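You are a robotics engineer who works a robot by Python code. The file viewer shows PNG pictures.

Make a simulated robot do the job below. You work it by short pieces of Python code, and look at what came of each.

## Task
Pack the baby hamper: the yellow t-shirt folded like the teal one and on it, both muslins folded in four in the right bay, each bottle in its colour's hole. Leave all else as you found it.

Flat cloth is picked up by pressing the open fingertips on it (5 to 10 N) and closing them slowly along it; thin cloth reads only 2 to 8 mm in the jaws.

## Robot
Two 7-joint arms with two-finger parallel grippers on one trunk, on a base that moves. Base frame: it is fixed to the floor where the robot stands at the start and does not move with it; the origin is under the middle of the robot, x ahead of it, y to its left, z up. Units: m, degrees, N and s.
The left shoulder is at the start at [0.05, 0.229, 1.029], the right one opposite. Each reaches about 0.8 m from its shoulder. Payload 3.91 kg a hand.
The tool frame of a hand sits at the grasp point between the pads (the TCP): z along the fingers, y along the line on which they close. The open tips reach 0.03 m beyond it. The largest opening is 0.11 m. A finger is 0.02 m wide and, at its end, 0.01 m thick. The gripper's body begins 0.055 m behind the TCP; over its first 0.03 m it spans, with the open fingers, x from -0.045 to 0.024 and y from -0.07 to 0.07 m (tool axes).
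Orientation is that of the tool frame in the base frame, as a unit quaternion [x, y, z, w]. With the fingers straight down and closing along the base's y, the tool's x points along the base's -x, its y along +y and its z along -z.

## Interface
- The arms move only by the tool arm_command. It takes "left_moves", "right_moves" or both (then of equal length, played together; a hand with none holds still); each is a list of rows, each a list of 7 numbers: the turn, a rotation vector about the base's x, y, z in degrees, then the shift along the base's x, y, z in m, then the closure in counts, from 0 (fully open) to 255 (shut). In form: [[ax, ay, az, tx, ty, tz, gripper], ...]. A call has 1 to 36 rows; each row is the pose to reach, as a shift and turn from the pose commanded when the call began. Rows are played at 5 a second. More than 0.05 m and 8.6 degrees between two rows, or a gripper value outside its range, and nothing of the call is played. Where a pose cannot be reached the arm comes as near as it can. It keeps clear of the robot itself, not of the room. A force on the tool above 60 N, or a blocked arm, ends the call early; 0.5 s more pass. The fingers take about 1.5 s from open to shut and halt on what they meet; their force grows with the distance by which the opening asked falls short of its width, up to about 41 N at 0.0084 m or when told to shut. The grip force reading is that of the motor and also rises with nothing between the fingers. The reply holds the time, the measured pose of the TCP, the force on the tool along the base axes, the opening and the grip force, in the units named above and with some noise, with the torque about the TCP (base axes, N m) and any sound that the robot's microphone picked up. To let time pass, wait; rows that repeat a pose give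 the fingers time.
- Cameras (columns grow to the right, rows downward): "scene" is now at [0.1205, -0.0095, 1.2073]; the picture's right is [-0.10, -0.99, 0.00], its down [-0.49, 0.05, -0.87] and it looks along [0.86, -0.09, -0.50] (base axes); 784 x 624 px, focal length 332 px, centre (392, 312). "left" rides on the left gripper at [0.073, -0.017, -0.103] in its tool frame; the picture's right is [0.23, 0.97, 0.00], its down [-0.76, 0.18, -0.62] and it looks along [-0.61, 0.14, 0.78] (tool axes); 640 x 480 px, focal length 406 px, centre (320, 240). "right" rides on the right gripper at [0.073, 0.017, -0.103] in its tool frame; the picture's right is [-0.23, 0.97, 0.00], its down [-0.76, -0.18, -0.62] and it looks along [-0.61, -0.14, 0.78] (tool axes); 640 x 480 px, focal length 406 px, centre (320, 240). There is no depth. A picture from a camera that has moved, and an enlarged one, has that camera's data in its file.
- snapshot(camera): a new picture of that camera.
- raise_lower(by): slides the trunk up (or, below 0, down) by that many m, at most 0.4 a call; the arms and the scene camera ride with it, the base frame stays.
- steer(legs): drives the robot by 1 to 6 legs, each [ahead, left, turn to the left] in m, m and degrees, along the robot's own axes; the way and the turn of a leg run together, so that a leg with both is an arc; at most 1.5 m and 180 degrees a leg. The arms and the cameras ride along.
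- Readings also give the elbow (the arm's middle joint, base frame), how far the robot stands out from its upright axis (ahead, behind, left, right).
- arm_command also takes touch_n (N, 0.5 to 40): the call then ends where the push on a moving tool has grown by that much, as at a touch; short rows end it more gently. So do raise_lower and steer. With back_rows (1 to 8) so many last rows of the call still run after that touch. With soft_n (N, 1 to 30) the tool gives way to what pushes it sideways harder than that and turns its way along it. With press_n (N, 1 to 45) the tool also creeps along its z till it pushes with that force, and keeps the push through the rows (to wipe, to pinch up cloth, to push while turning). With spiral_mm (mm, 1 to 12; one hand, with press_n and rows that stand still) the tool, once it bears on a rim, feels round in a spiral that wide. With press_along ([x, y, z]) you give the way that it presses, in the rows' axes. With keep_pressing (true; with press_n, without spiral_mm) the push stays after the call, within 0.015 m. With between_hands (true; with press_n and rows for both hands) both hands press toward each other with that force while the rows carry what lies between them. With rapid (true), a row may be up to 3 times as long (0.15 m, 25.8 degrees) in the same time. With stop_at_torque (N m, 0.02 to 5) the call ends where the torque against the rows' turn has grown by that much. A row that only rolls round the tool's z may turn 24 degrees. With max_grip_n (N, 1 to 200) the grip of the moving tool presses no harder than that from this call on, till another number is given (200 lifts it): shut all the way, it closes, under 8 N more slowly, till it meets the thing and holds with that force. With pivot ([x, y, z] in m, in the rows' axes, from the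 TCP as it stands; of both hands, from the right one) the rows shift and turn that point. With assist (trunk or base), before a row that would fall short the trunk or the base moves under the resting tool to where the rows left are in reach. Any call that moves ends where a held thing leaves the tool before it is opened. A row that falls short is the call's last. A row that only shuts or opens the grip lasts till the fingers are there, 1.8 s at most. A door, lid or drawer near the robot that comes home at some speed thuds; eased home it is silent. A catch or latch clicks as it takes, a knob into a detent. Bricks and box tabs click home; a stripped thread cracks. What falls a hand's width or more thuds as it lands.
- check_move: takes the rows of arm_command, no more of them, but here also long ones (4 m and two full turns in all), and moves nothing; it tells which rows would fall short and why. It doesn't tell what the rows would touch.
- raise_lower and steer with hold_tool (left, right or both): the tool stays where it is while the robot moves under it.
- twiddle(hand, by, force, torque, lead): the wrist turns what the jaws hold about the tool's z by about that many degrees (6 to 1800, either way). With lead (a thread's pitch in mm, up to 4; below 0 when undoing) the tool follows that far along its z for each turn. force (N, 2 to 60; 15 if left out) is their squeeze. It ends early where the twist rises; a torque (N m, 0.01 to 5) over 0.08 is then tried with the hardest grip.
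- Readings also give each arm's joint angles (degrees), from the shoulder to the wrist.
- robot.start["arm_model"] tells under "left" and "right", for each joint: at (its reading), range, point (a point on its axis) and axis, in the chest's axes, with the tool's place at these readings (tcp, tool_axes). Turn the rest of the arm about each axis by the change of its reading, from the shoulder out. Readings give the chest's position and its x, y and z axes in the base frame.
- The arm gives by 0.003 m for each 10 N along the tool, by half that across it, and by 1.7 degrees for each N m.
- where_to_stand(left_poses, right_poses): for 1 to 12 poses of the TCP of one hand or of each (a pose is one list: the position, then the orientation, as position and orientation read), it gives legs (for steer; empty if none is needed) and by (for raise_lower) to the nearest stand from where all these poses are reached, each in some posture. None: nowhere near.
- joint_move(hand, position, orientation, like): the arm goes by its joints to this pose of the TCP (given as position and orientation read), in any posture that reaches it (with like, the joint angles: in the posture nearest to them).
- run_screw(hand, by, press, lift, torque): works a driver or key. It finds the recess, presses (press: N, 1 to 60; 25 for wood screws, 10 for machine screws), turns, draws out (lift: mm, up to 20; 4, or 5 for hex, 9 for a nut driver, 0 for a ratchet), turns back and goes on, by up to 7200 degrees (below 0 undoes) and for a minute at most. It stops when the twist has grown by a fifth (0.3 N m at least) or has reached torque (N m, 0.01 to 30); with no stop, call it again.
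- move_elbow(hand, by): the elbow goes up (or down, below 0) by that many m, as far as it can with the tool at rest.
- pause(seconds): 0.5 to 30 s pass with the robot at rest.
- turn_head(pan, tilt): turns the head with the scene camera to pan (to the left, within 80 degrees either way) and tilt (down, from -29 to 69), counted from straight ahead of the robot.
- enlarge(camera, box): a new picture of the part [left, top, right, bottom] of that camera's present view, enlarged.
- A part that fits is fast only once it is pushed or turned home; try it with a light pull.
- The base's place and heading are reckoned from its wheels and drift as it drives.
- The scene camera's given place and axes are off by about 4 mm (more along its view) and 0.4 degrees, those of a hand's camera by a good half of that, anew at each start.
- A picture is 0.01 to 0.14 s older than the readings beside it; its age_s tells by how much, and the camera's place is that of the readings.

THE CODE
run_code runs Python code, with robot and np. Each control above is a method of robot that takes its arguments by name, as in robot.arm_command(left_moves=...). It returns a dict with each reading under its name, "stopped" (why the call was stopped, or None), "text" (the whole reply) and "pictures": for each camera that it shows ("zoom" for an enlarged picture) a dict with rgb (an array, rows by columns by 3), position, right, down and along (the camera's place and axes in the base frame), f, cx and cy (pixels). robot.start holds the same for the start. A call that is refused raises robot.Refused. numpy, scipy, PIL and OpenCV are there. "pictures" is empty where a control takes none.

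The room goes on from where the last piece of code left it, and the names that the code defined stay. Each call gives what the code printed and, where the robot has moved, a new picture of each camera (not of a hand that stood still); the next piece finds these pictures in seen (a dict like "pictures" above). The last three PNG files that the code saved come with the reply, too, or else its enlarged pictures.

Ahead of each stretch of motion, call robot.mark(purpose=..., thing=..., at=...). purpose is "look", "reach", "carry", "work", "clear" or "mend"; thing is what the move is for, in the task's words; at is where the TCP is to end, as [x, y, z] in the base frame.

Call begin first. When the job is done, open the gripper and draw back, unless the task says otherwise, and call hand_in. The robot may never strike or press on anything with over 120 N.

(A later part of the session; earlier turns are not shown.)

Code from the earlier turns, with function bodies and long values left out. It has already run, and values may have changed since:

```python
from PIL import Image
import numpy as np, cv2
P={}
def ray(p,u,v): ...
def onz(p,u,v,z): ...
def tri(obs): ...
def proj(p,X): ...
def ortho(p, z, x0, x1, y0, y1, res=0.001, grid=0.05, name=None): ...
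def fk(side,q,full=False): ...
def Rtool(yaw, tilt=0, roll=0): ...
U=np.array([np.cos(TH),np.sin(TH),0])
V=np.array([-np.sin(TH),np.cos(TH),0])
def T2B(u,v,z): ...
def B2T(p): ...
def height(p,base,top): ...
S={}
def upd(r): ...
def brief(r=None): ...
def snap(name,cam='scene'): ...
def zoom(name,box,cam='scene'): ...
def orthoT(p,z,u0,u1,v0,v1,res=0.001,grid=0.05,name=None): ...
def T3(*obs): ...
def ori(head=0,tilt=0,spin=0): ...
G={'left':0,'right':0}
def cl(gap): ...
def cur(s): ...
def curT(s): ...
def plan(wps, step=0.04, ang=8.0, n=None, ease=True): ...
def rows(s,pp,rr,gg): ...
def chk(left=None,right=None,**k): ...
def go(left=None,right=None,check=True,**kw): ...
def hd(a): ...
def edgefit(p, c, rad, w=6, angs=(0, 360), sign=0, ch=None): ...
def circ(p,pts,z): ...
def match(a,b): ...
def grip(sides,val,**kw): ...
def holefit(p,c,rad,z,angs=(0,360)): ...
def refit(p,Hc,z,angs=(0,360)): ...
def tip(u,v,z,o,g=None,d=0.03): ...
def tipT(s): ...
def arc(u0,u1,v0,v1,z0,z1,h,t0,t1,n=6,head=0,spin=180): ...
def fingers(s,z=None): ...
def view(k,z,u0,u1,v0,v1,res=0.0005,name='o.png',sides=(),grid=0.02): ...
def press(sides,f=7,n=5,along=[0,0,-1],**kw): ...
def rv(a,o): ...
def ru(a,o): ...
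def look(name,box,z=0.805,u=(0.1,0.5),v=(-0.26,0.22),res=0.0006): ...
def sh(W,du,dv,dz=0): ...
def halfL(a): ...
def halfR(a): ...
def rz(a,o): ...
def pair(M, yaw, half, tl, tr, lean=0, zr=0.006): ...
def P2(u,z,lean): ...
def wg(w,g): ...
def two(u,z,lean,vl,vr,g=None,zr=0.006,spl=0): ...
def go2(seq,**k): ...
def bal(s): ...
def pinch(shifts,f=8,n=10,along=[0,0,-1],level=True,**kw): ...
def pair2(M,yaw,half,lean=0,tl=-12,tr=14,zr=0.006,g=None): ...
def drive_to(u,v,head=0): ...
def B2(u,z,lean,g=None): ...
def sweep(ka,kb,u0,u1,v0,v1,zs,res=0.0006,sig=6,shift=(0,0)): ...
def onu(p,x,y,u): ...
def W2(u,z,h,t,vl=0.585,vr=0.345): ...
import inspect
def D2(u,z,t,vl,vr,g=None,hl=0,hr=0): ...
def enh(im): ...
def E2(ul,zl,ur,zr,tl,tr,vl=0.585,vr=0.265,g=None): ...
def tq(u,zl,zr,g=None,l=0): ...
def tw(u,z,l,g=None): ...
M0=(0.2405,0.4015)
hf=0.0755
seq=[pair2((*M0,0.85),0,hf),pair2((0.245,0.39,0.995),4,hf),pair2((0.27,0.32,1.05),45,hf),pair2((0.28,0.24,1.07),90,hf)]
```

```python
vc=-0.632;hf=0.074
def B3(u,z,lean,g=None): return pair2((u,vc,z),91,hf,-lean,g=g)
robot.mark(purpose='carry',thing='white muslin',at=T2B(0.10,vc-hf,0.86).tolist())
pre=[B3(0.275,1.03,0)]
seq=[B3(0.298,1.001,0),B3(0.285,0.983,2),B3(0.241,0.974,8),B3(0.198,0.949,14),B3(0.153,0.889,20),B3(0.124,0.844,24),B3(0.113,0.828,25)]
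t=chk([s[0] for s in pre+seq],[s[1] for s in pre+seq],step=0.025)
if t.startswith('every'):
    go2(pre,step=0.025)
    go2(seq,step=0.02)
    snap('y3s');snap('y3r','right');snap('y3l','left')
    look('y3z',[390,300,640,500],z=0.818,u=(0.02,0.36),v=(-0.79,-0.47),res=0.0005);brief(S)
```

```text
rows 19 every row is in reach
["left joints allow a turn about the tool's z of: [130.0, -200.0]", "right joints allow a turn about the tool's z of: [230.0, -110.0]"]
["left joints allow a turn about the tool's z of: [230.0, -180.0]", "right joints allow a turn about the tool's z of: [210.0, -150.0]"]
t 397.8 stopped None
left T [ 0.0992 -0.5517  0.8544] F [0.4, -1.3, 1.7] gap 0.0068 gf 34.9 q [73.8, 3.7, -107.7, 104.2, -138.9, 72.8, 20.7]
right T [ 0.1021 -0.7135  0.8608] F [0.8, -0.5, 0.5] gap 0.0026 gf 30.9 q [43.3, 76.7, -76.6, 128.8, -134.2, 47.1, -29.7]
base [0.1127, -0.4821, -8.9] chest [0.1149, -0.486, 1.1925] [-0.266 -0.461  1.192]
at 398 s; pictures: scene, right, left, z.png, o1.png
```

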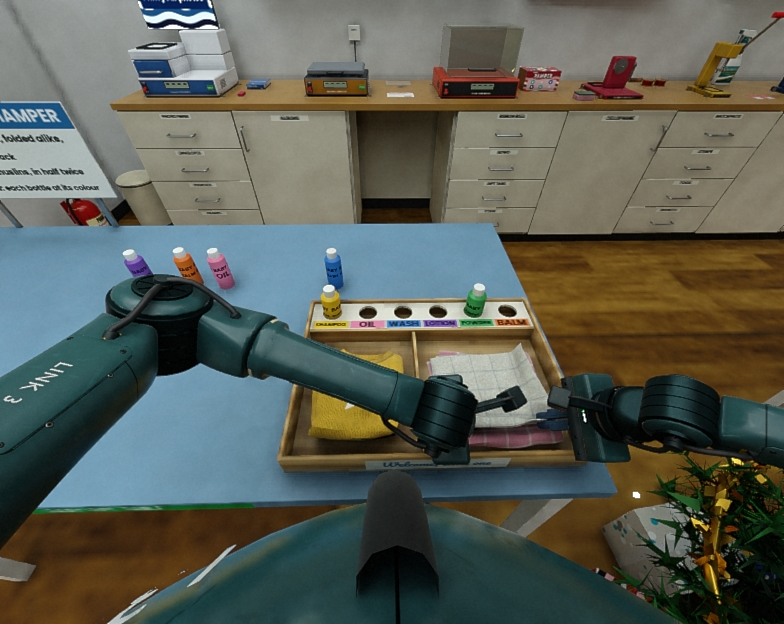

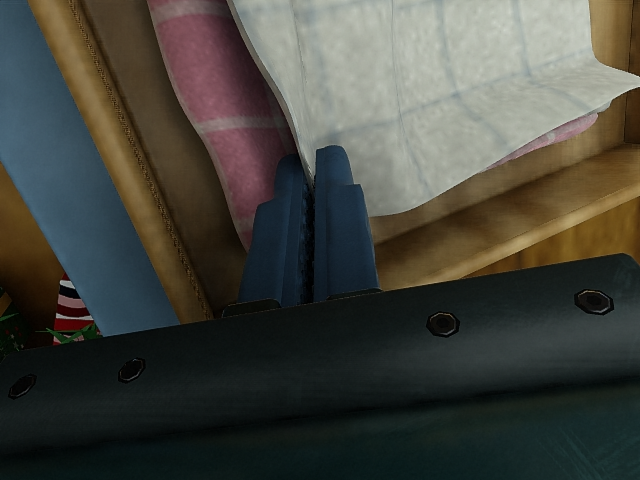

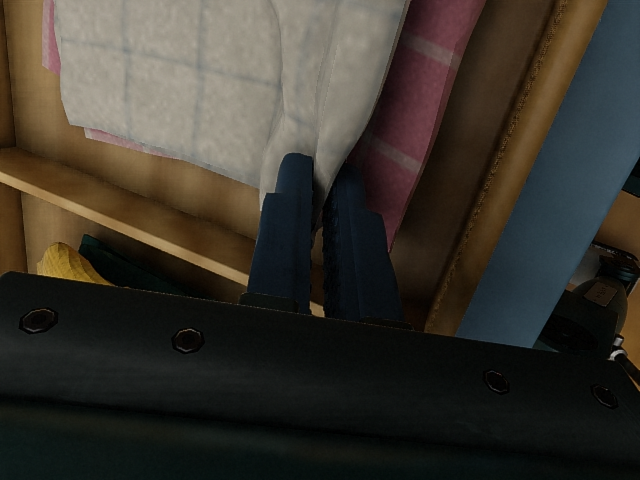

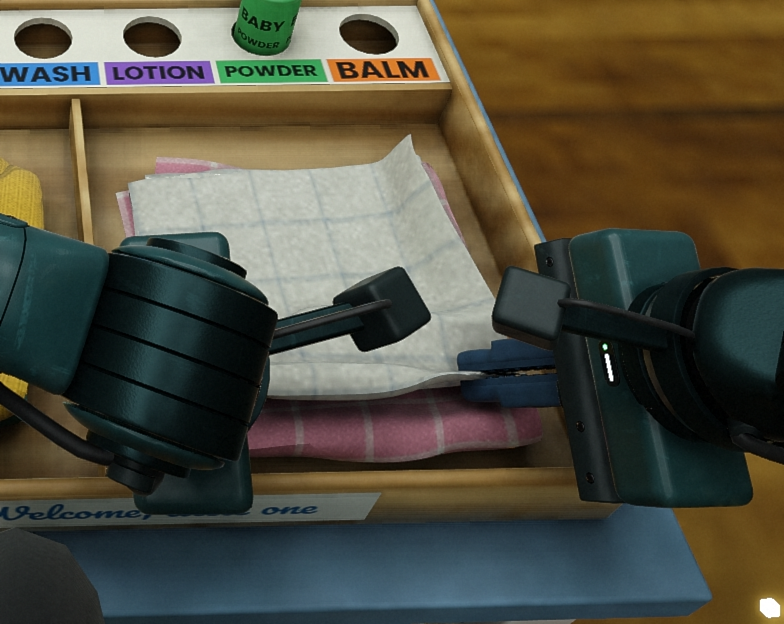

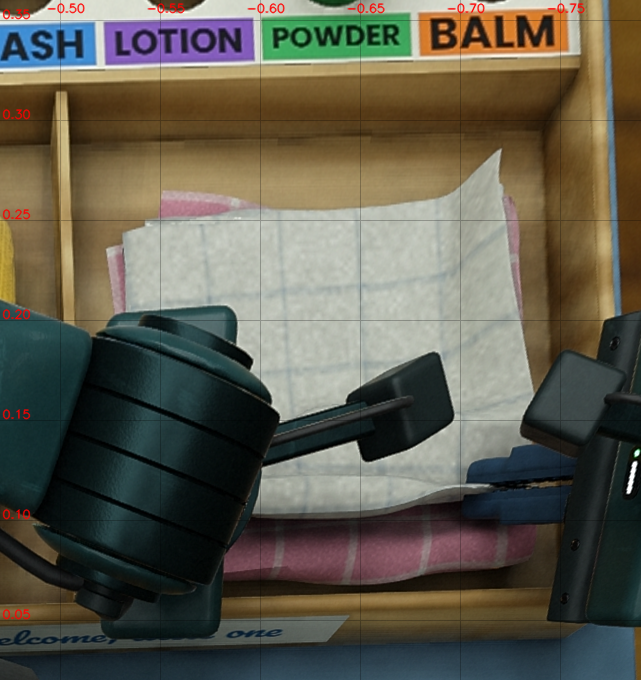

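```python
robot.mark(purpose='clear',thing='white muslin',at=T2B(0.085,vc-hf,0.93).tolist())
seq=[B3(0.111,0.828,25,cl(0.016)),B3(0.092,0.829,20,cl(0.016)),B3(0.084,0.85,17,cl(0.016)),B3(0.085,0.90,12,cl(0.016))]
go2(seq,step=0.014)
snap('y4s');snap('y4r','right');snap('y4l','left')
look('y4z',[390,300,640,500],z=0.818,u=(0.02,0.36),v=(-0.79,-0.47),res=0.0005);brief(S)
```

```text
["left joints allow a turn about the tool's z of: [200.0, -200.0]", "right joints allow a turn about the tool's z of: [210.0, -130.0]"]
t 400.2 stopped None
left T [ 0.0774 -0.5518  0.9291] F [0.8, -1.1, 1.0] gap 0.0156 gf 0.0 q [79.2, 5.7, -96.1, 108.5, -117.6, 78.3, 14.9]
right T [ 0.0801 -0.7137  0.9346] F [0.5, -0.5, 0.0] gap 0.0156 gf 0.2 q [53.3, 79.7, -68.9, 133.7, -106.1, 64.8, -38.3]
base [0.1127, -0.4821, -8.9] chest [0.115, -0.486, 1.1925] [-0.266 -0.461  1.192]
at 400 s; pictures: scene, right, left, z.png, o1.png
```

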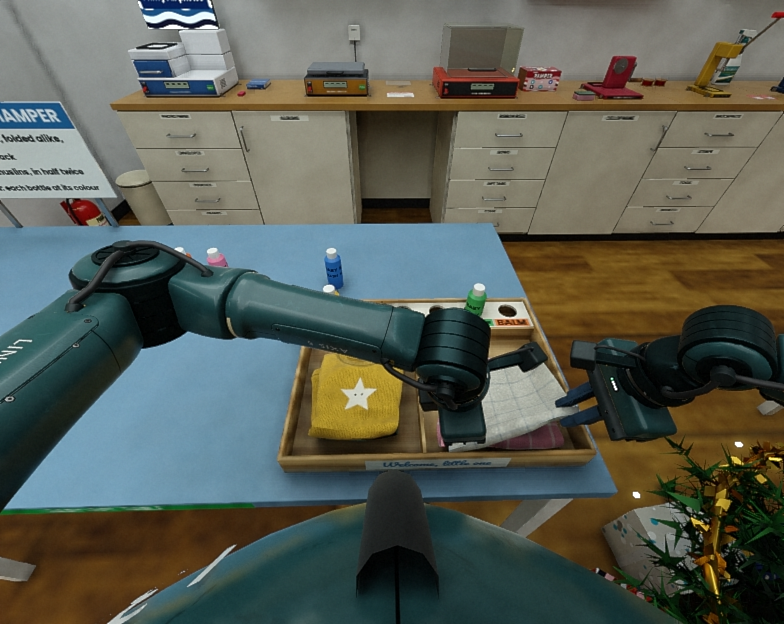

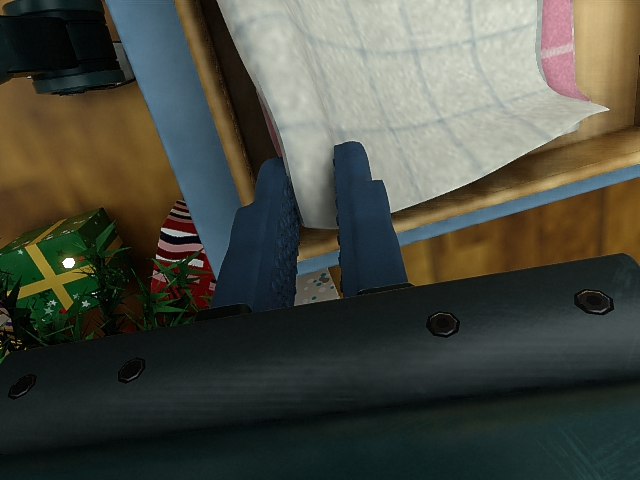

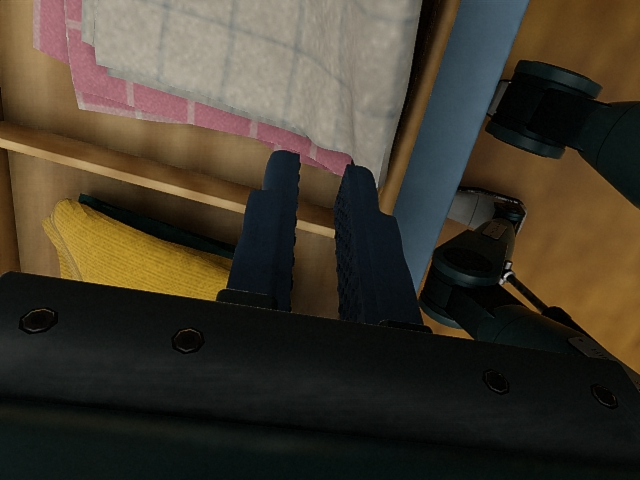

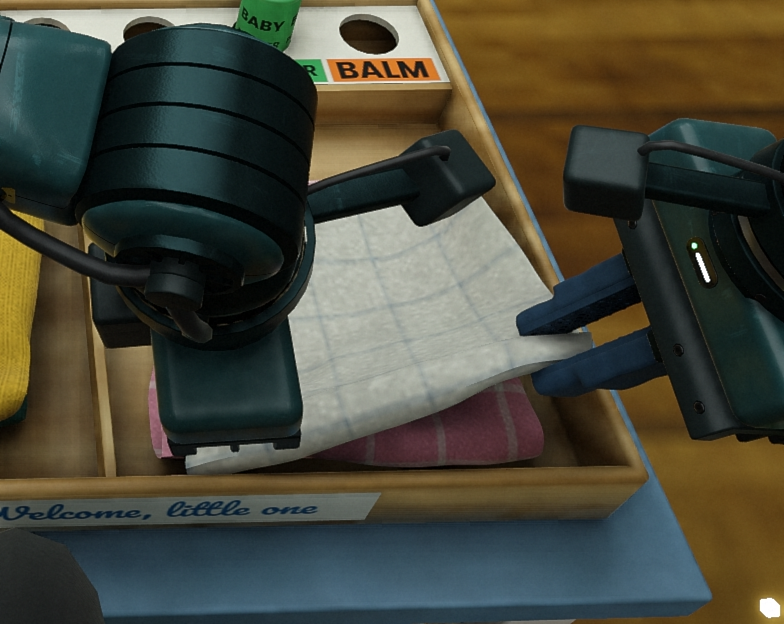

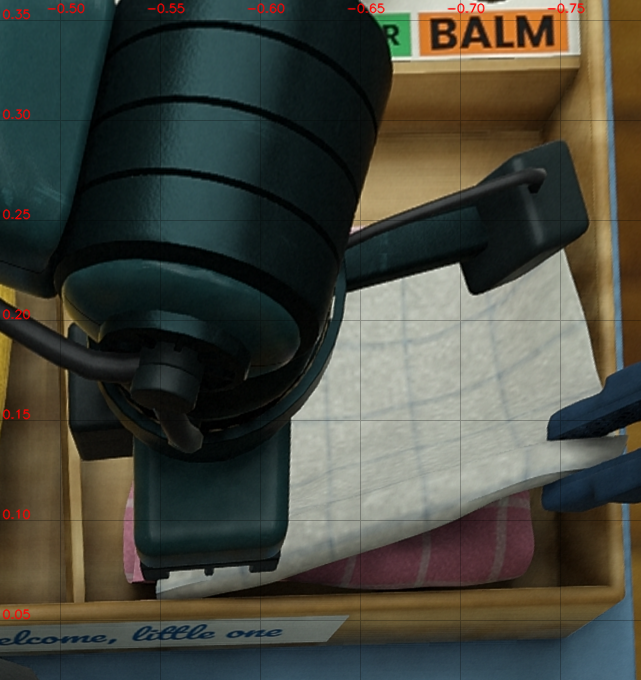

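```python
robot.mark(purpose='mend',thing='white muslin',at=T2B(0.10,vc-hf,0.86).tolist())
go(right=[B3(0.10,0.86,18)[1],B3(0.112,0.829,24)[1]],step=0.018)
go(right=[B3(0.112,0.83,24,cl(0.036))[1]],n=3,ease=False)
snap('y5r','right');Image.fromarray(P['y5r']['rgb']).save('a.png')
brief(S)
look('y5z',[390,300,640,500],z=0.818,u=(0.02,0.36),v=(-0.79,-0.47),res=0.0005)
```

```text
["right joints allow a turn about the tool's z of: [210.0, -150.0]"]
["right joints allow a turn about the tool's z of: [210.0, -150.0]"]
t 402.6 stopped None
left T [ 0.0772 -0.5519  0.9289] F [0.7, -1.0, 1.0] gap 0.0156 gf 0.0 q [79.2, 5.7, -96.1, 108.5, -117.6, 78.4, 14.9]
right T [ 0.1024 -0.7139  0.8622] F [1.0, -0.8, 1.1] gap 0.0361 gf 0.0 q [46.4, 76.7, -79.4, 128.9, -133.6, 47.4, -29.7]
base [0.1127, -0.4821, -8.9] chest [0.1149, -0.4859, 1.1922] [-0.266 -0.461  1.192]
at 403 s; pictures: scene, right, a.png, z.png, o1.png
```

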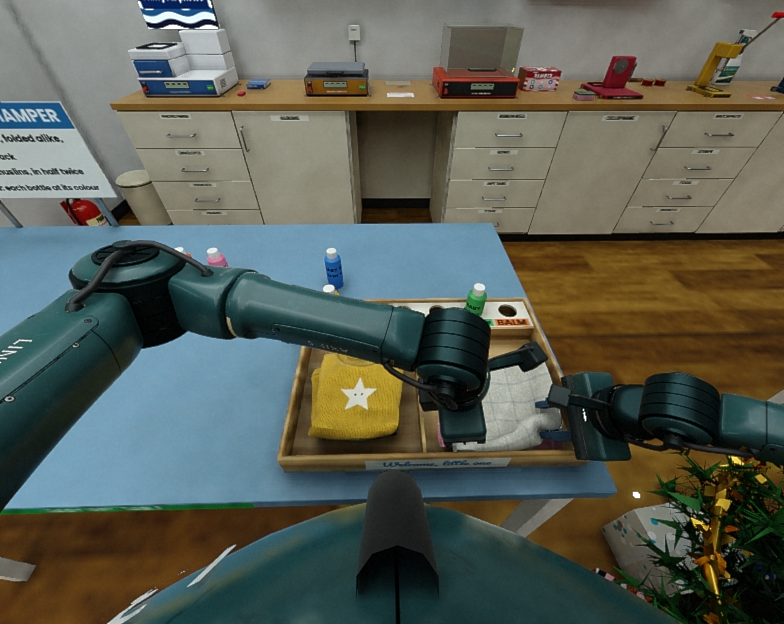

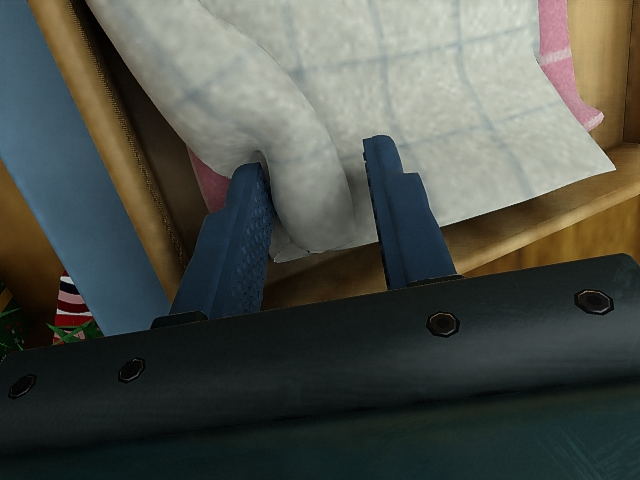

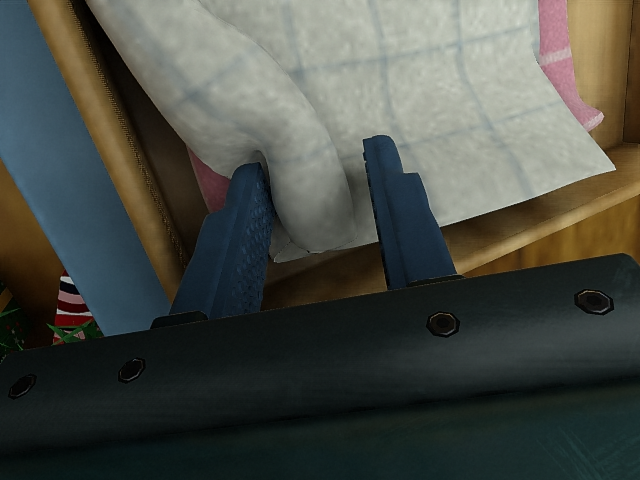

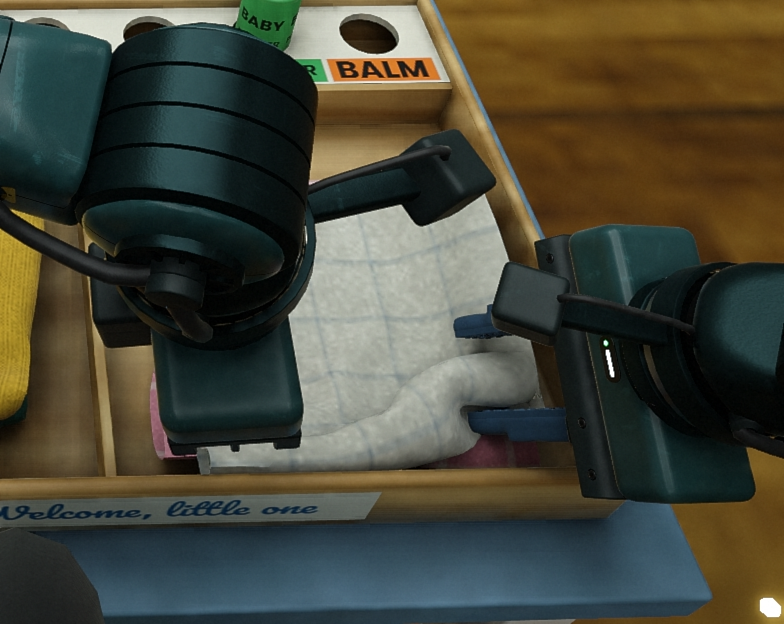

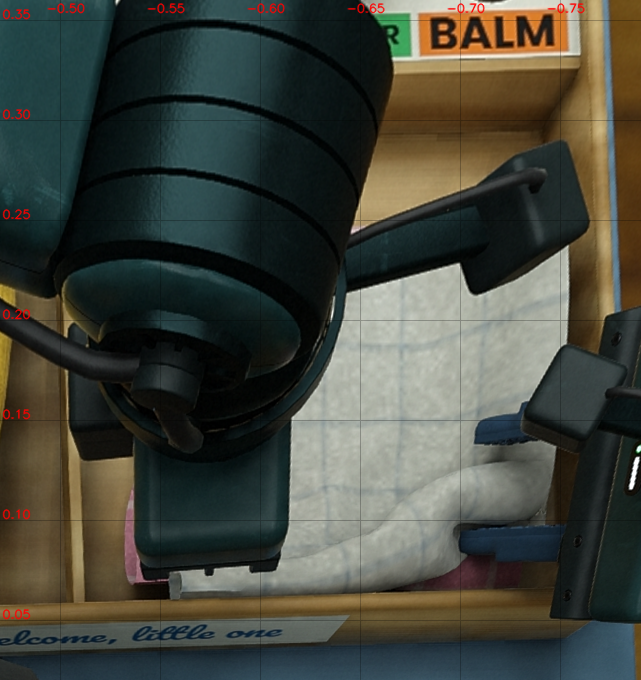

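```python
snap('y5l','left');Image.fromarray(enh(P['y5l']['rgb'])).save('a.png')
view('y5l',0.82,0.03,0.30,-0.66,-0.49,0.0004,'o1.png',sides=('left',),grid=0.02)
view('y5r',0.826,0.03,0.30,-0.78,-0.62,0.0004,'o2.png',sides=('right',),grid=0.02)
```

```text
at 403 s; pictures: a.png, o1.png, o2.png
```

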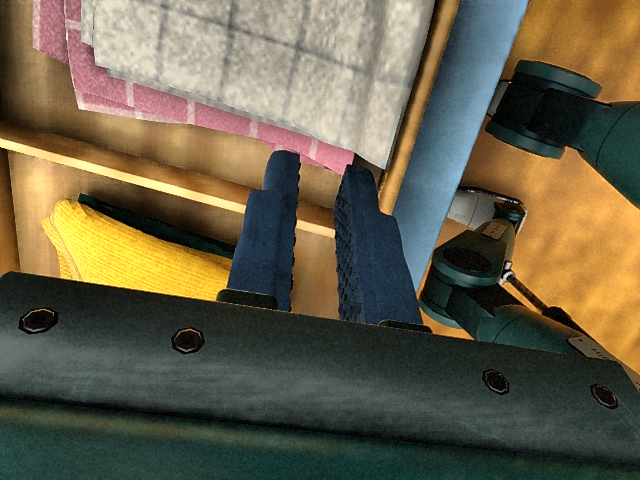

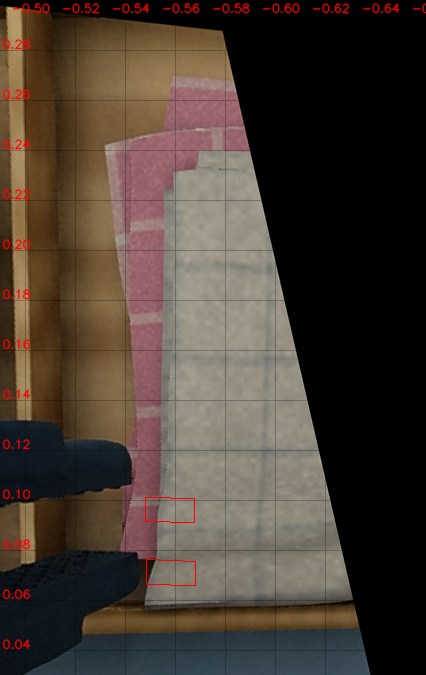

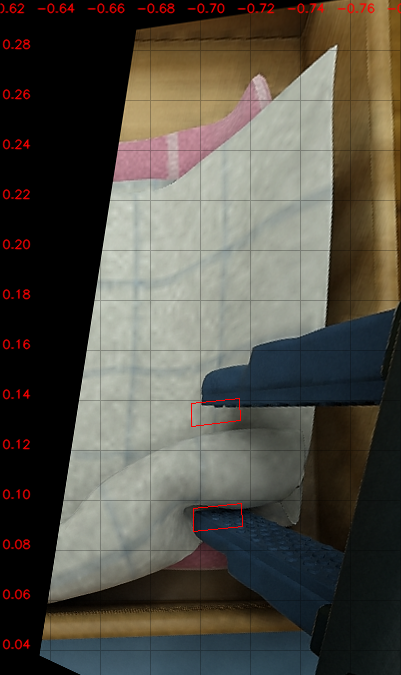

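```python
robot.mark(purpose='clear',thing='white muslin',at=T2B(0.12,-0.72,0.95).tolist())
L1=pair2((0.13,-0.50,0.93),91,hf,-5,g=cl(0.03))[0]
go([B3(0.085,0.905,12)[0],L1],[B3(0.104,0.86,22)[1],B3(0.12,0.925,8)[1]],step=0.025)
snap('y6s');snap('y6r','right');snap('y6l','left')
look('y6z',[400,310,620,480],z=0.82,u=(0.02,0.36),v=(-0.79,-0.47),res=0.0005);brief(S)
```

```text
["left joints allow a turn about the tool's z of: [160.0, -180.0]", "right joints allow a turn about the tool's z of: [210.0, -130.0]"]
t 405.0 stopped None
left T [ 0.126  -0.4199  0.9592] F [0.7, -0.9, 0.9] gap 0.0296 gf 0.0 q [82.1, 31.1, -90.4, 114.4, -101.5, 76.4, -6.0]
right T [ 0.1169 -0.7128  0.9602] F [0.3, -0.6, 0.3] gap 0.0361 gf 0.0 q [61.7, 73.0, -68.6, 124.6, -96.4, 74.0, -41.7]
base [0.1127, -0.4821, -8.9] chest [0.1149, -0.4859, 1.1924] [-0.266 -0.461  1.192]
at 405 s; pictures: scene, right, left, z.png, o1.png
```

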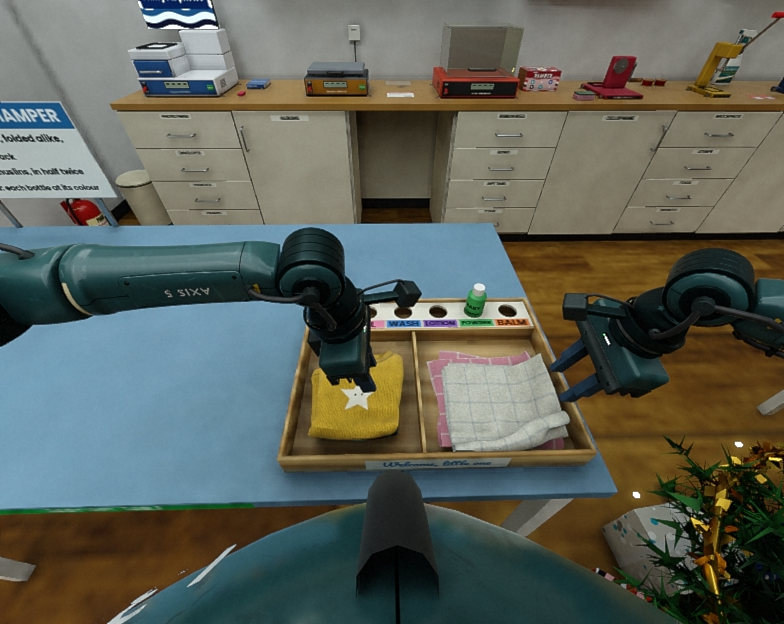

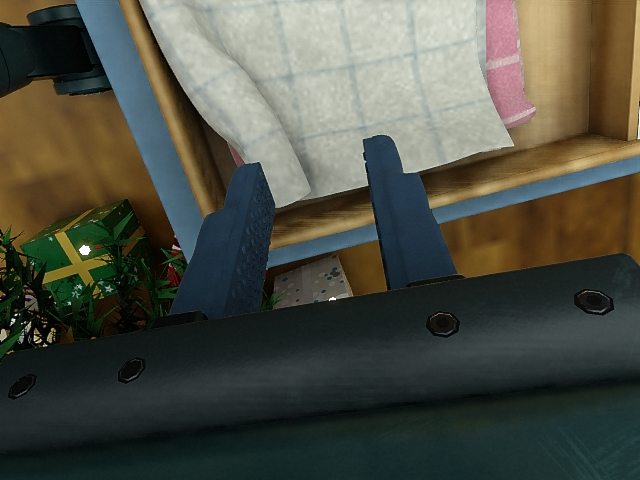

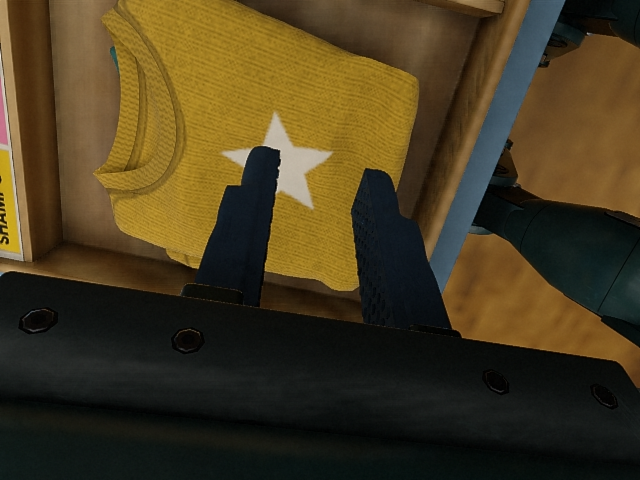

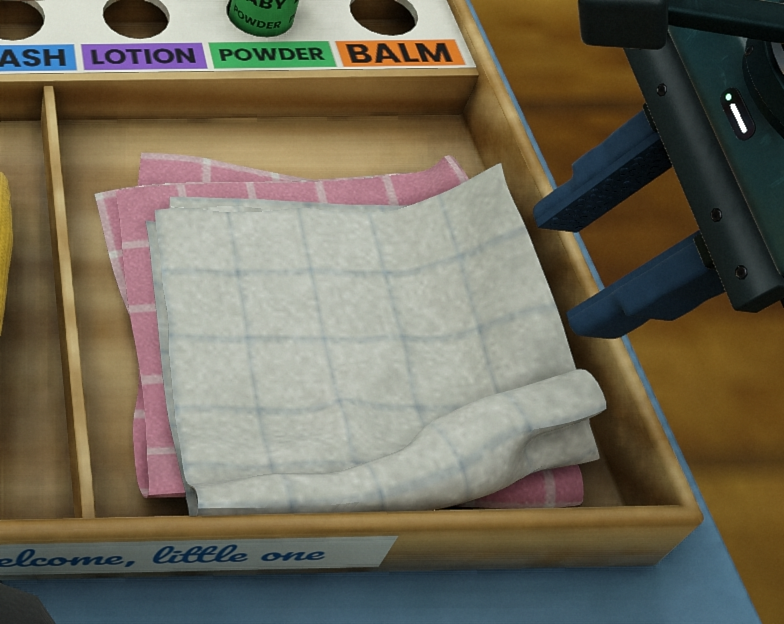

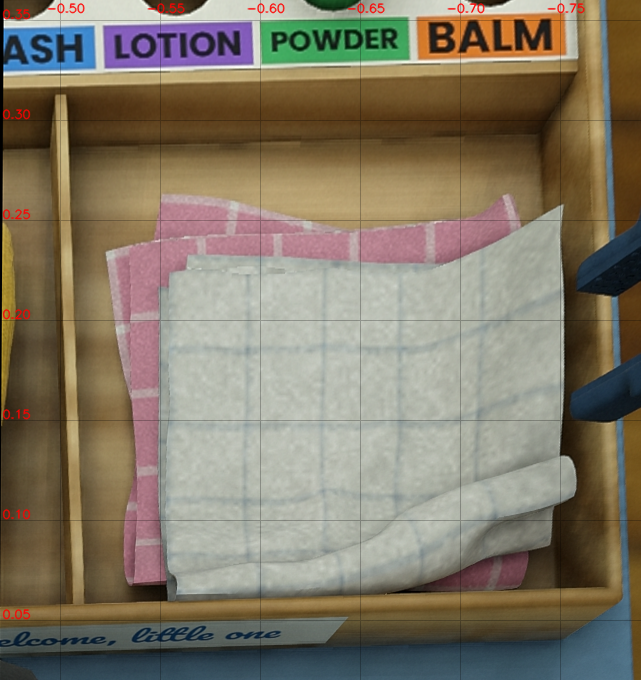

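```python
print('far right corner',T3(('y6z',500,164),('y6r',514,146)),T3(('y5r',615,169),('y6r',514,146)))
print('pink far right',T3(('y6z',450,156),('y6r',536,112)))
print('grid pts',T3(('y6z',388,277),('y6r',412,54)),T3(('y6z',478,255),('y6r',425,100)),T3(('y6z',405,340),('y6r',349,69)),T3(('y6z',493,322),('y6r',358,123)))
print('roll end',T3(('y6z',588,370),('y6r',310,196)))
print('left lip',T3(('y6z',192,486),('y5l',386,170)),T3(('y6z',190,513),('y5l',386,170)))
print('white far left',T3(('y6z',156,210),('y5l',93,62)), 'pink far left',T3(('y6z',96,193),('y5l',78,108)),T3(('y6z',141,154),('y5l',33,50)))
zoom('y6z2',[490,400,590,470]);Image.fromarray(enh(P['y6z2']['rgb'])).save('z.png')
zoom('y6z3',[430,410,510,470]);Image.fromarray(enh(P['y6z3']['rgb'])).save('z2.png')
zoom('y6z4',[130,0,560,260],'right');Image.fromarray(enh(P['y6z4']['rgb'])).save('z3.png')
```

```text
far right corner (array([ 0.2405, -0.7382,  0.842 ]), [0.0008, 0.0008]) (array([ 0.2303, -0.7325,  0.8624]), [0.0009, 0.0009])
pink far right (array([ 0.2708, -0.7282,  0.8112]), [0.0015, 0.0015])
grid pts (array([ 0.1963, -0.6773,  0.8013]), [0.0016, 0.0016]) (array([ 0.1844, -0.7039,  0.8463]), [0.0065, 0.0065]) (array([ 0.1561, -0.6767,  0.8044]), [0.0003, 0.0003]) (array([ 0.1504, -0.7077,  0.8346]), [0.0028, 0.0028])
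roll end (array([ 0.1151, -0.7378,  0.8508]), [0.0003, 0.0003])
left lip (array([ 0.0598, -0.5528,  0.8472]), [0.0017, 0.0017]) (array([ 0.0569, -0.5513,  0.8314]), [0.0013, 0.0013])
white far left (array([ 0.2375, -0.5581,  0.807 ]), [0.0036, 0.0036]) pink far left (array([ 0.2528, -0.5264,  0.8009]), [0.0032, 0.0032]) (array([ 0.2779, -0.5543,  0.8053]), [0.0034, 0.0034])
at 405 s; pictures: z.png, z2.png, z3.png
```

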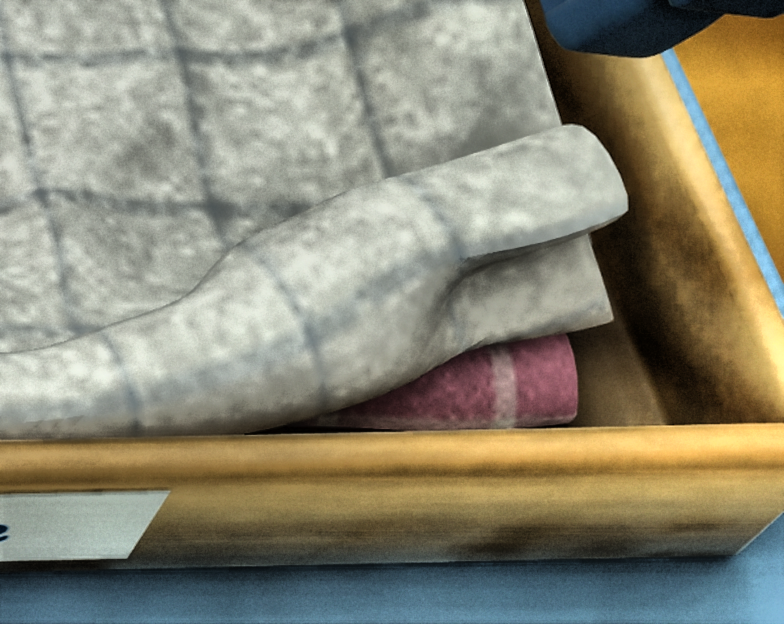

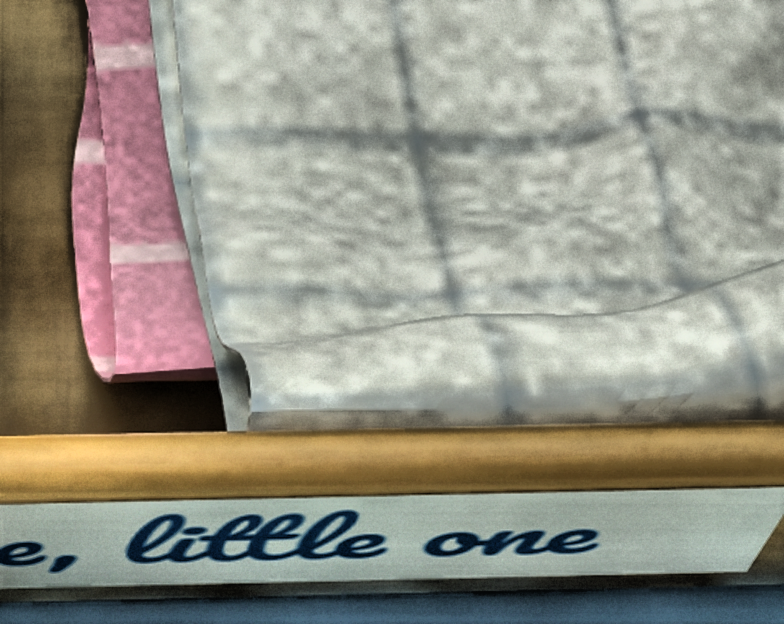

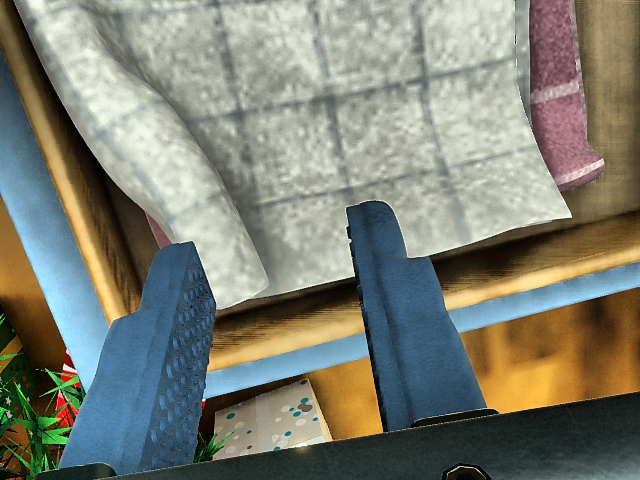

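```python
robot.mark(purpose='mend',thing='white muslin',at=T2B(0.218,-0.638,0.846).tolist())
oD=ori(1,8,180)
go(right=[tip(0.19,-0.66,0.895,ori(1,8,205),cl(0.095)),tip(0.221,-0.639,0.852,oD,cl(0.10))],step=0.03)
snap('y7r','right');view('y7r',0.816,0.04,0.30,-0.77,-0.51,0.0004,'o2.png',sides=('right',),grid=0.02);brief(S)
```

```text
["right joints allow a turn about the tool's z of: [150.0, -230.0]"]
t 408.2 stopped None
left T [ 0.126  -0.4204  0.959 ] F [0.7, -0.9, 1.0] gap 0.0296 gf 0.1 q [82.1, 31.0, -90.5, 114.4, -101.6, 76.5, -5.9]
right T [ 0.2171 -0.6392  0.8811] F [0.3, -0.3, 0.0] gap 0.1011 gf 0.1 q [59.4, 40.8, -71.8, 99.3, -119.5, 86.2, 54.5]
base [0.1127, -0.4821, -8.9] chest [0.1149, -0.486, 1.1924] [-0.266 -0.461  1.192]
at 408 s; pictures: scene, right, o2.png
```

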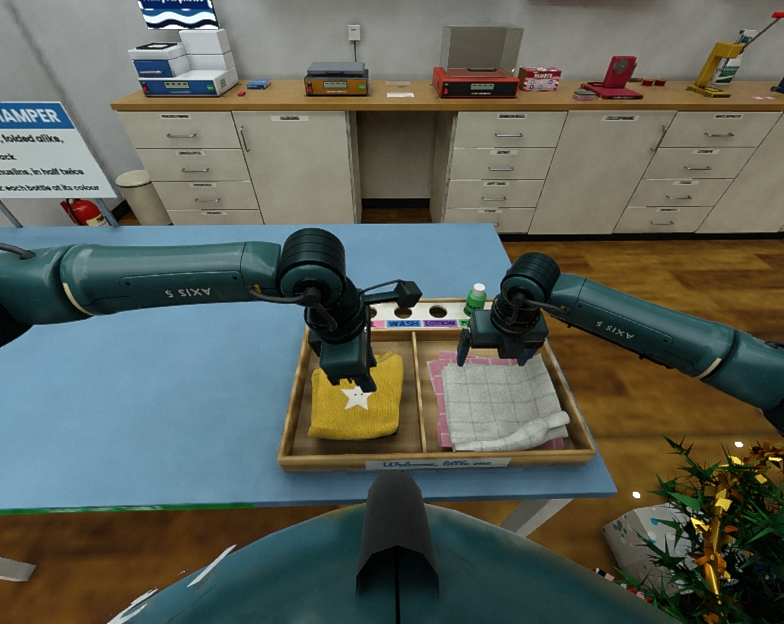

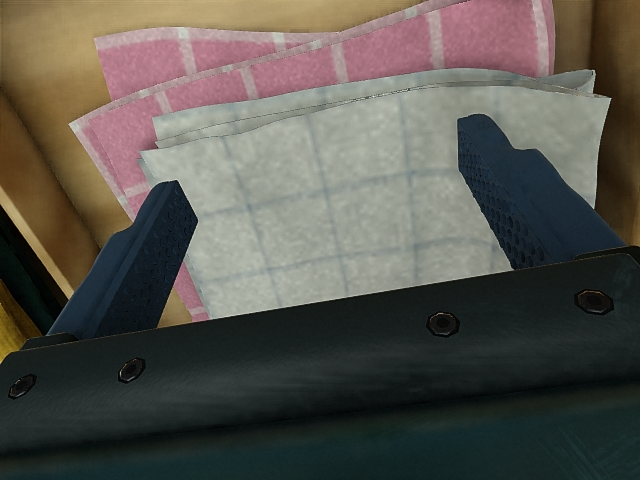

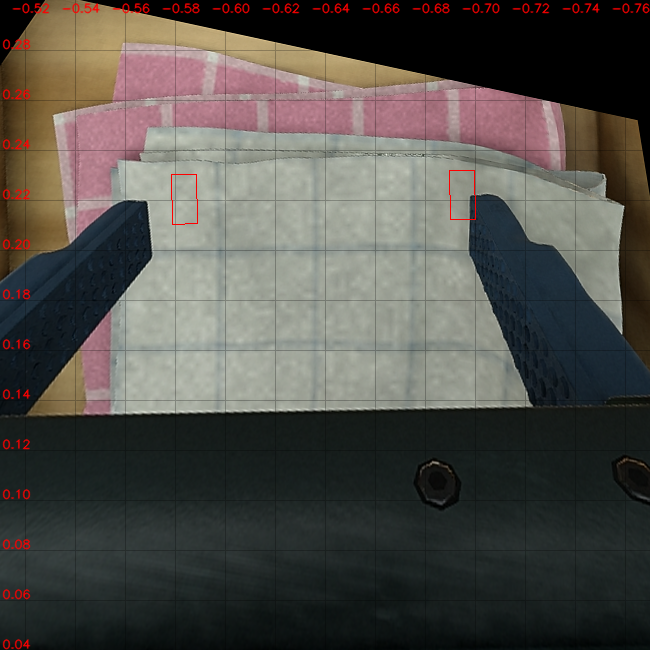

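```python
robot.mark(purpose='mend',thing='white muslin',at=T2B(0.235,-0.628,0.846).tolist())
t0={s:np.array(S[s+'_wrist_torque']) for s in ('left','right')}
go(right=[tip(0.220,-0.640,0.821,oD)],step=0.016)
press(['right'],5,4,keep_pressing=True);print(tipT('right'),bal('right'))
d=0.02*U+0.013*V
rw=[[0,0,0,*map(float,d*min(1,k/6)),G['right']] for k in range(1,8)]
r=upd(robot.arm_command(right_moves=rw,press_n=5,press_along=[0,0,-1]));brief(S);print(tipT('right'))
snap('y8r','right');view('y8r',0.816,0.12,0.32,-0.77,-0.50,0.0004,'o2.png',sides=('right',),grid=0.02)
zoom('y8z',[400,310,620,480]);Image.fromarray(P['y8z']['rgb']).save('z.png')
```

```text
["right joints allow a turn about the tool's z of: [150.0, -230.0]"]
[]
[ 0.2199 -0.6406  0.8149] 0.013611636736049156
t 412.6 stopped None
left T [ 0.1257 -0.4204  0.9592] F [0.7, -1.0, 0.9] gap 0.0296 gf 0.0 q [82.1, 30.9, -90.5, 114.4, -101.6, 76.5, -5.9]
right T [ 0.2353 -0.6281  0.8444] F [-1.4, -0.6, 4.4] gap 0.1001 gf 0.1 q [57.7, 35.8, -73.3, 90.5, -121.6, 82.2, 51.7]
base [0.1127, -0.4821, -8.9] chest [0.1144, -0.4859, 1.1924] [-0.267 -0.461  1.192]
[ 0.2392 -0.6281  0.8147]
at 413 s; pictures: scene, right, o2.png, z.png
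```

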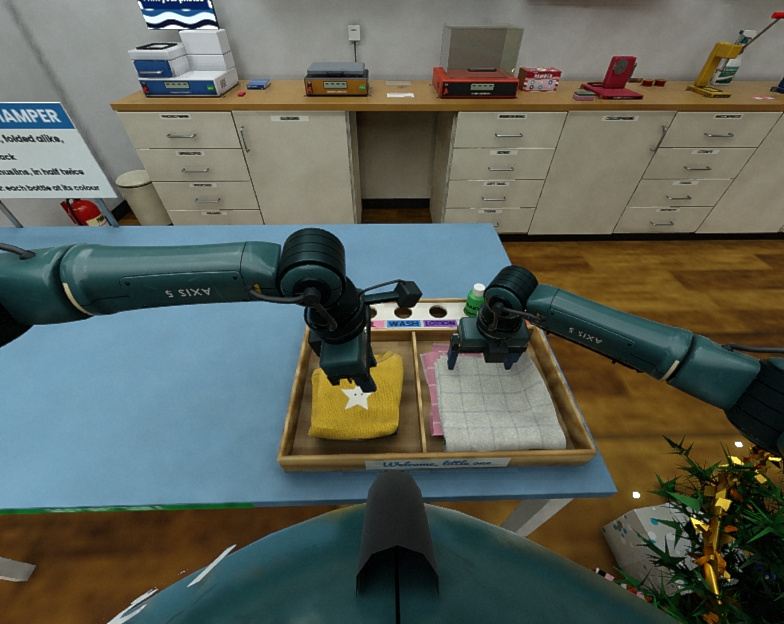

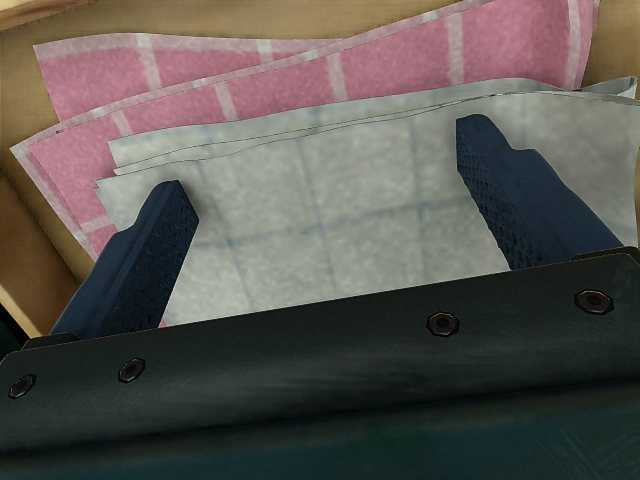

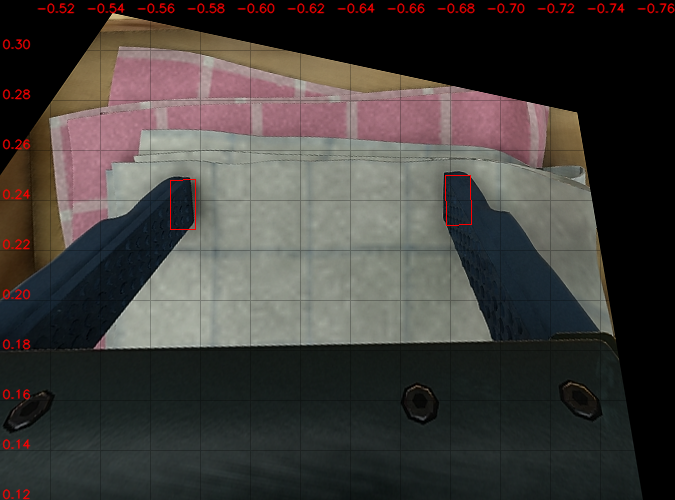

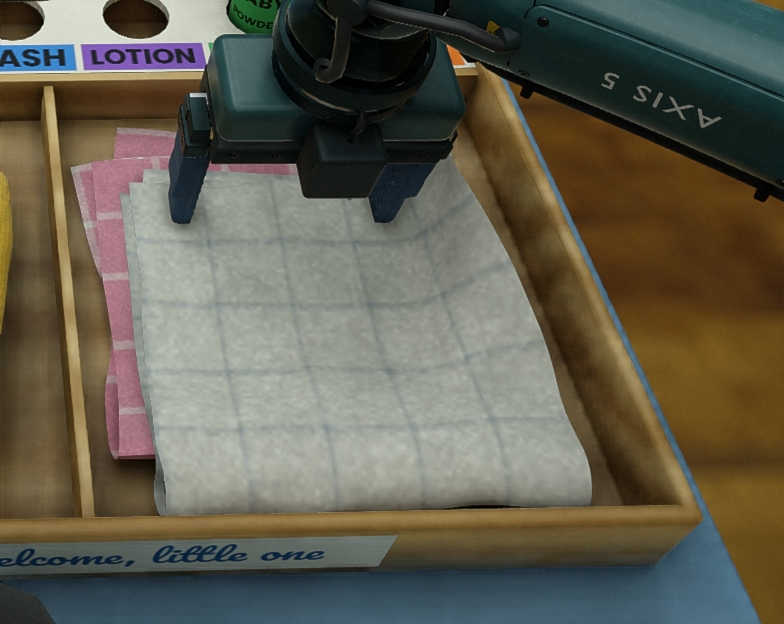

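```python
zoom('b0z',[110,235,250,300]);Image.fromarray(P['b0z']['rgb']).save('z.png');print(P['b0z']['rgb'].shape)
for n_,px in dict(purple=(129,253),orange=(179,251),pink=(213,252),blue=(332,251)).items():
    print(n_,B2T(onz(P['y2s'],*px,0.90)).round(3))
for n_,px in dict(purple=(149,285),orange=(195,283),pink=(227,283),blue=(335,283)).items():
    print(n_,B2T(onz(P['y2s'],*px,0.80)).round(3))
```

```text
(624, 784, 3)
purple [0.477 0.155 0.9  ]
orange [0.486 0.043 0.9  ]
pink [ 0.483 -0.038  0.9  ]
blue [ 0.49  -0.313  0.9  ]
purple [0.48  0.162 0.8  ]
orange [0.49  0.049 0.8  ]
pink [ 0.49  -0.032  0.8  ]
blue [ 0.493 -0.307  0.8  ]
at 413 s; pictures: z.png
```

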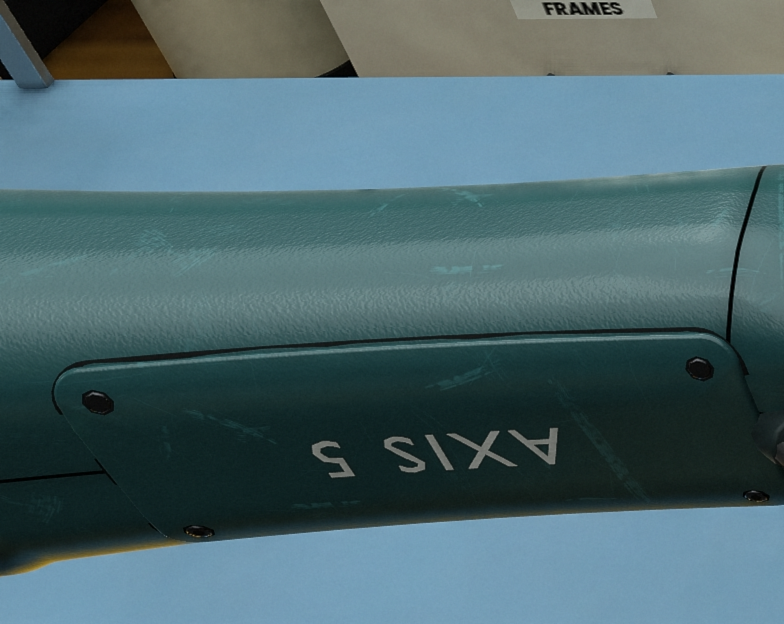

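```python
oB=ori(0,35,180);g=cl(0.07)
robot.mark(purpose='reach',thing='blue and pink bottles',at=[float(x) for x in T2B(0.435,-0.313,0.965)])
Lw=[((0.14,-0.39,0.975),ori(0,5,100),cl(0.04)),((0.22,-0.27,0.985),ori(0,20,140),g),((0.329,-0.137,0.965),oB,g)]
Rw=[tip(0.237,-0.628,0.885,oD),((0.26,-0.55,0.975),ori(0,20,180),g),((0.335,-0.413,0.965),oB,g)]
go(Lw,Rw,step=0.035)
snap('b1s');look('b1z',[400,310,620,480],z=0.818,u=(0.02,0.36),v=(-0.79,-0.47),res=0.0005)
brief(S)
```

```text
["left joints allow a turn about the tool's z of: [220.0, -140.0]", "right joints allow a turn about the tool's z of: [120.0, -260.0]"]
t 416.3 stopped None
left T [ 0.3299 -0.1366  0.9655] F [0.2, -1.0, 2.1] gap 0.0707 gf 0.1 q [76.2, 56.2, -83.5, 91.4, -120.4, 57.1, 42.4]
right T [ 0.3355 -0.4122  0.9631] F [1.0, -0.5, -0.1] gap 0.0718 gf 0.0 q [72.5, 1.7, -77.7, 69.1, -142.9, 79.8, 66.9]
base [0.1127, -0.4821, -8.9] chest [0.1151, -0.4858, 1.1916] [-0.266 -0.461  1.192]
at 416 s; pictures: scene, right, left, z.png, o1.png
```

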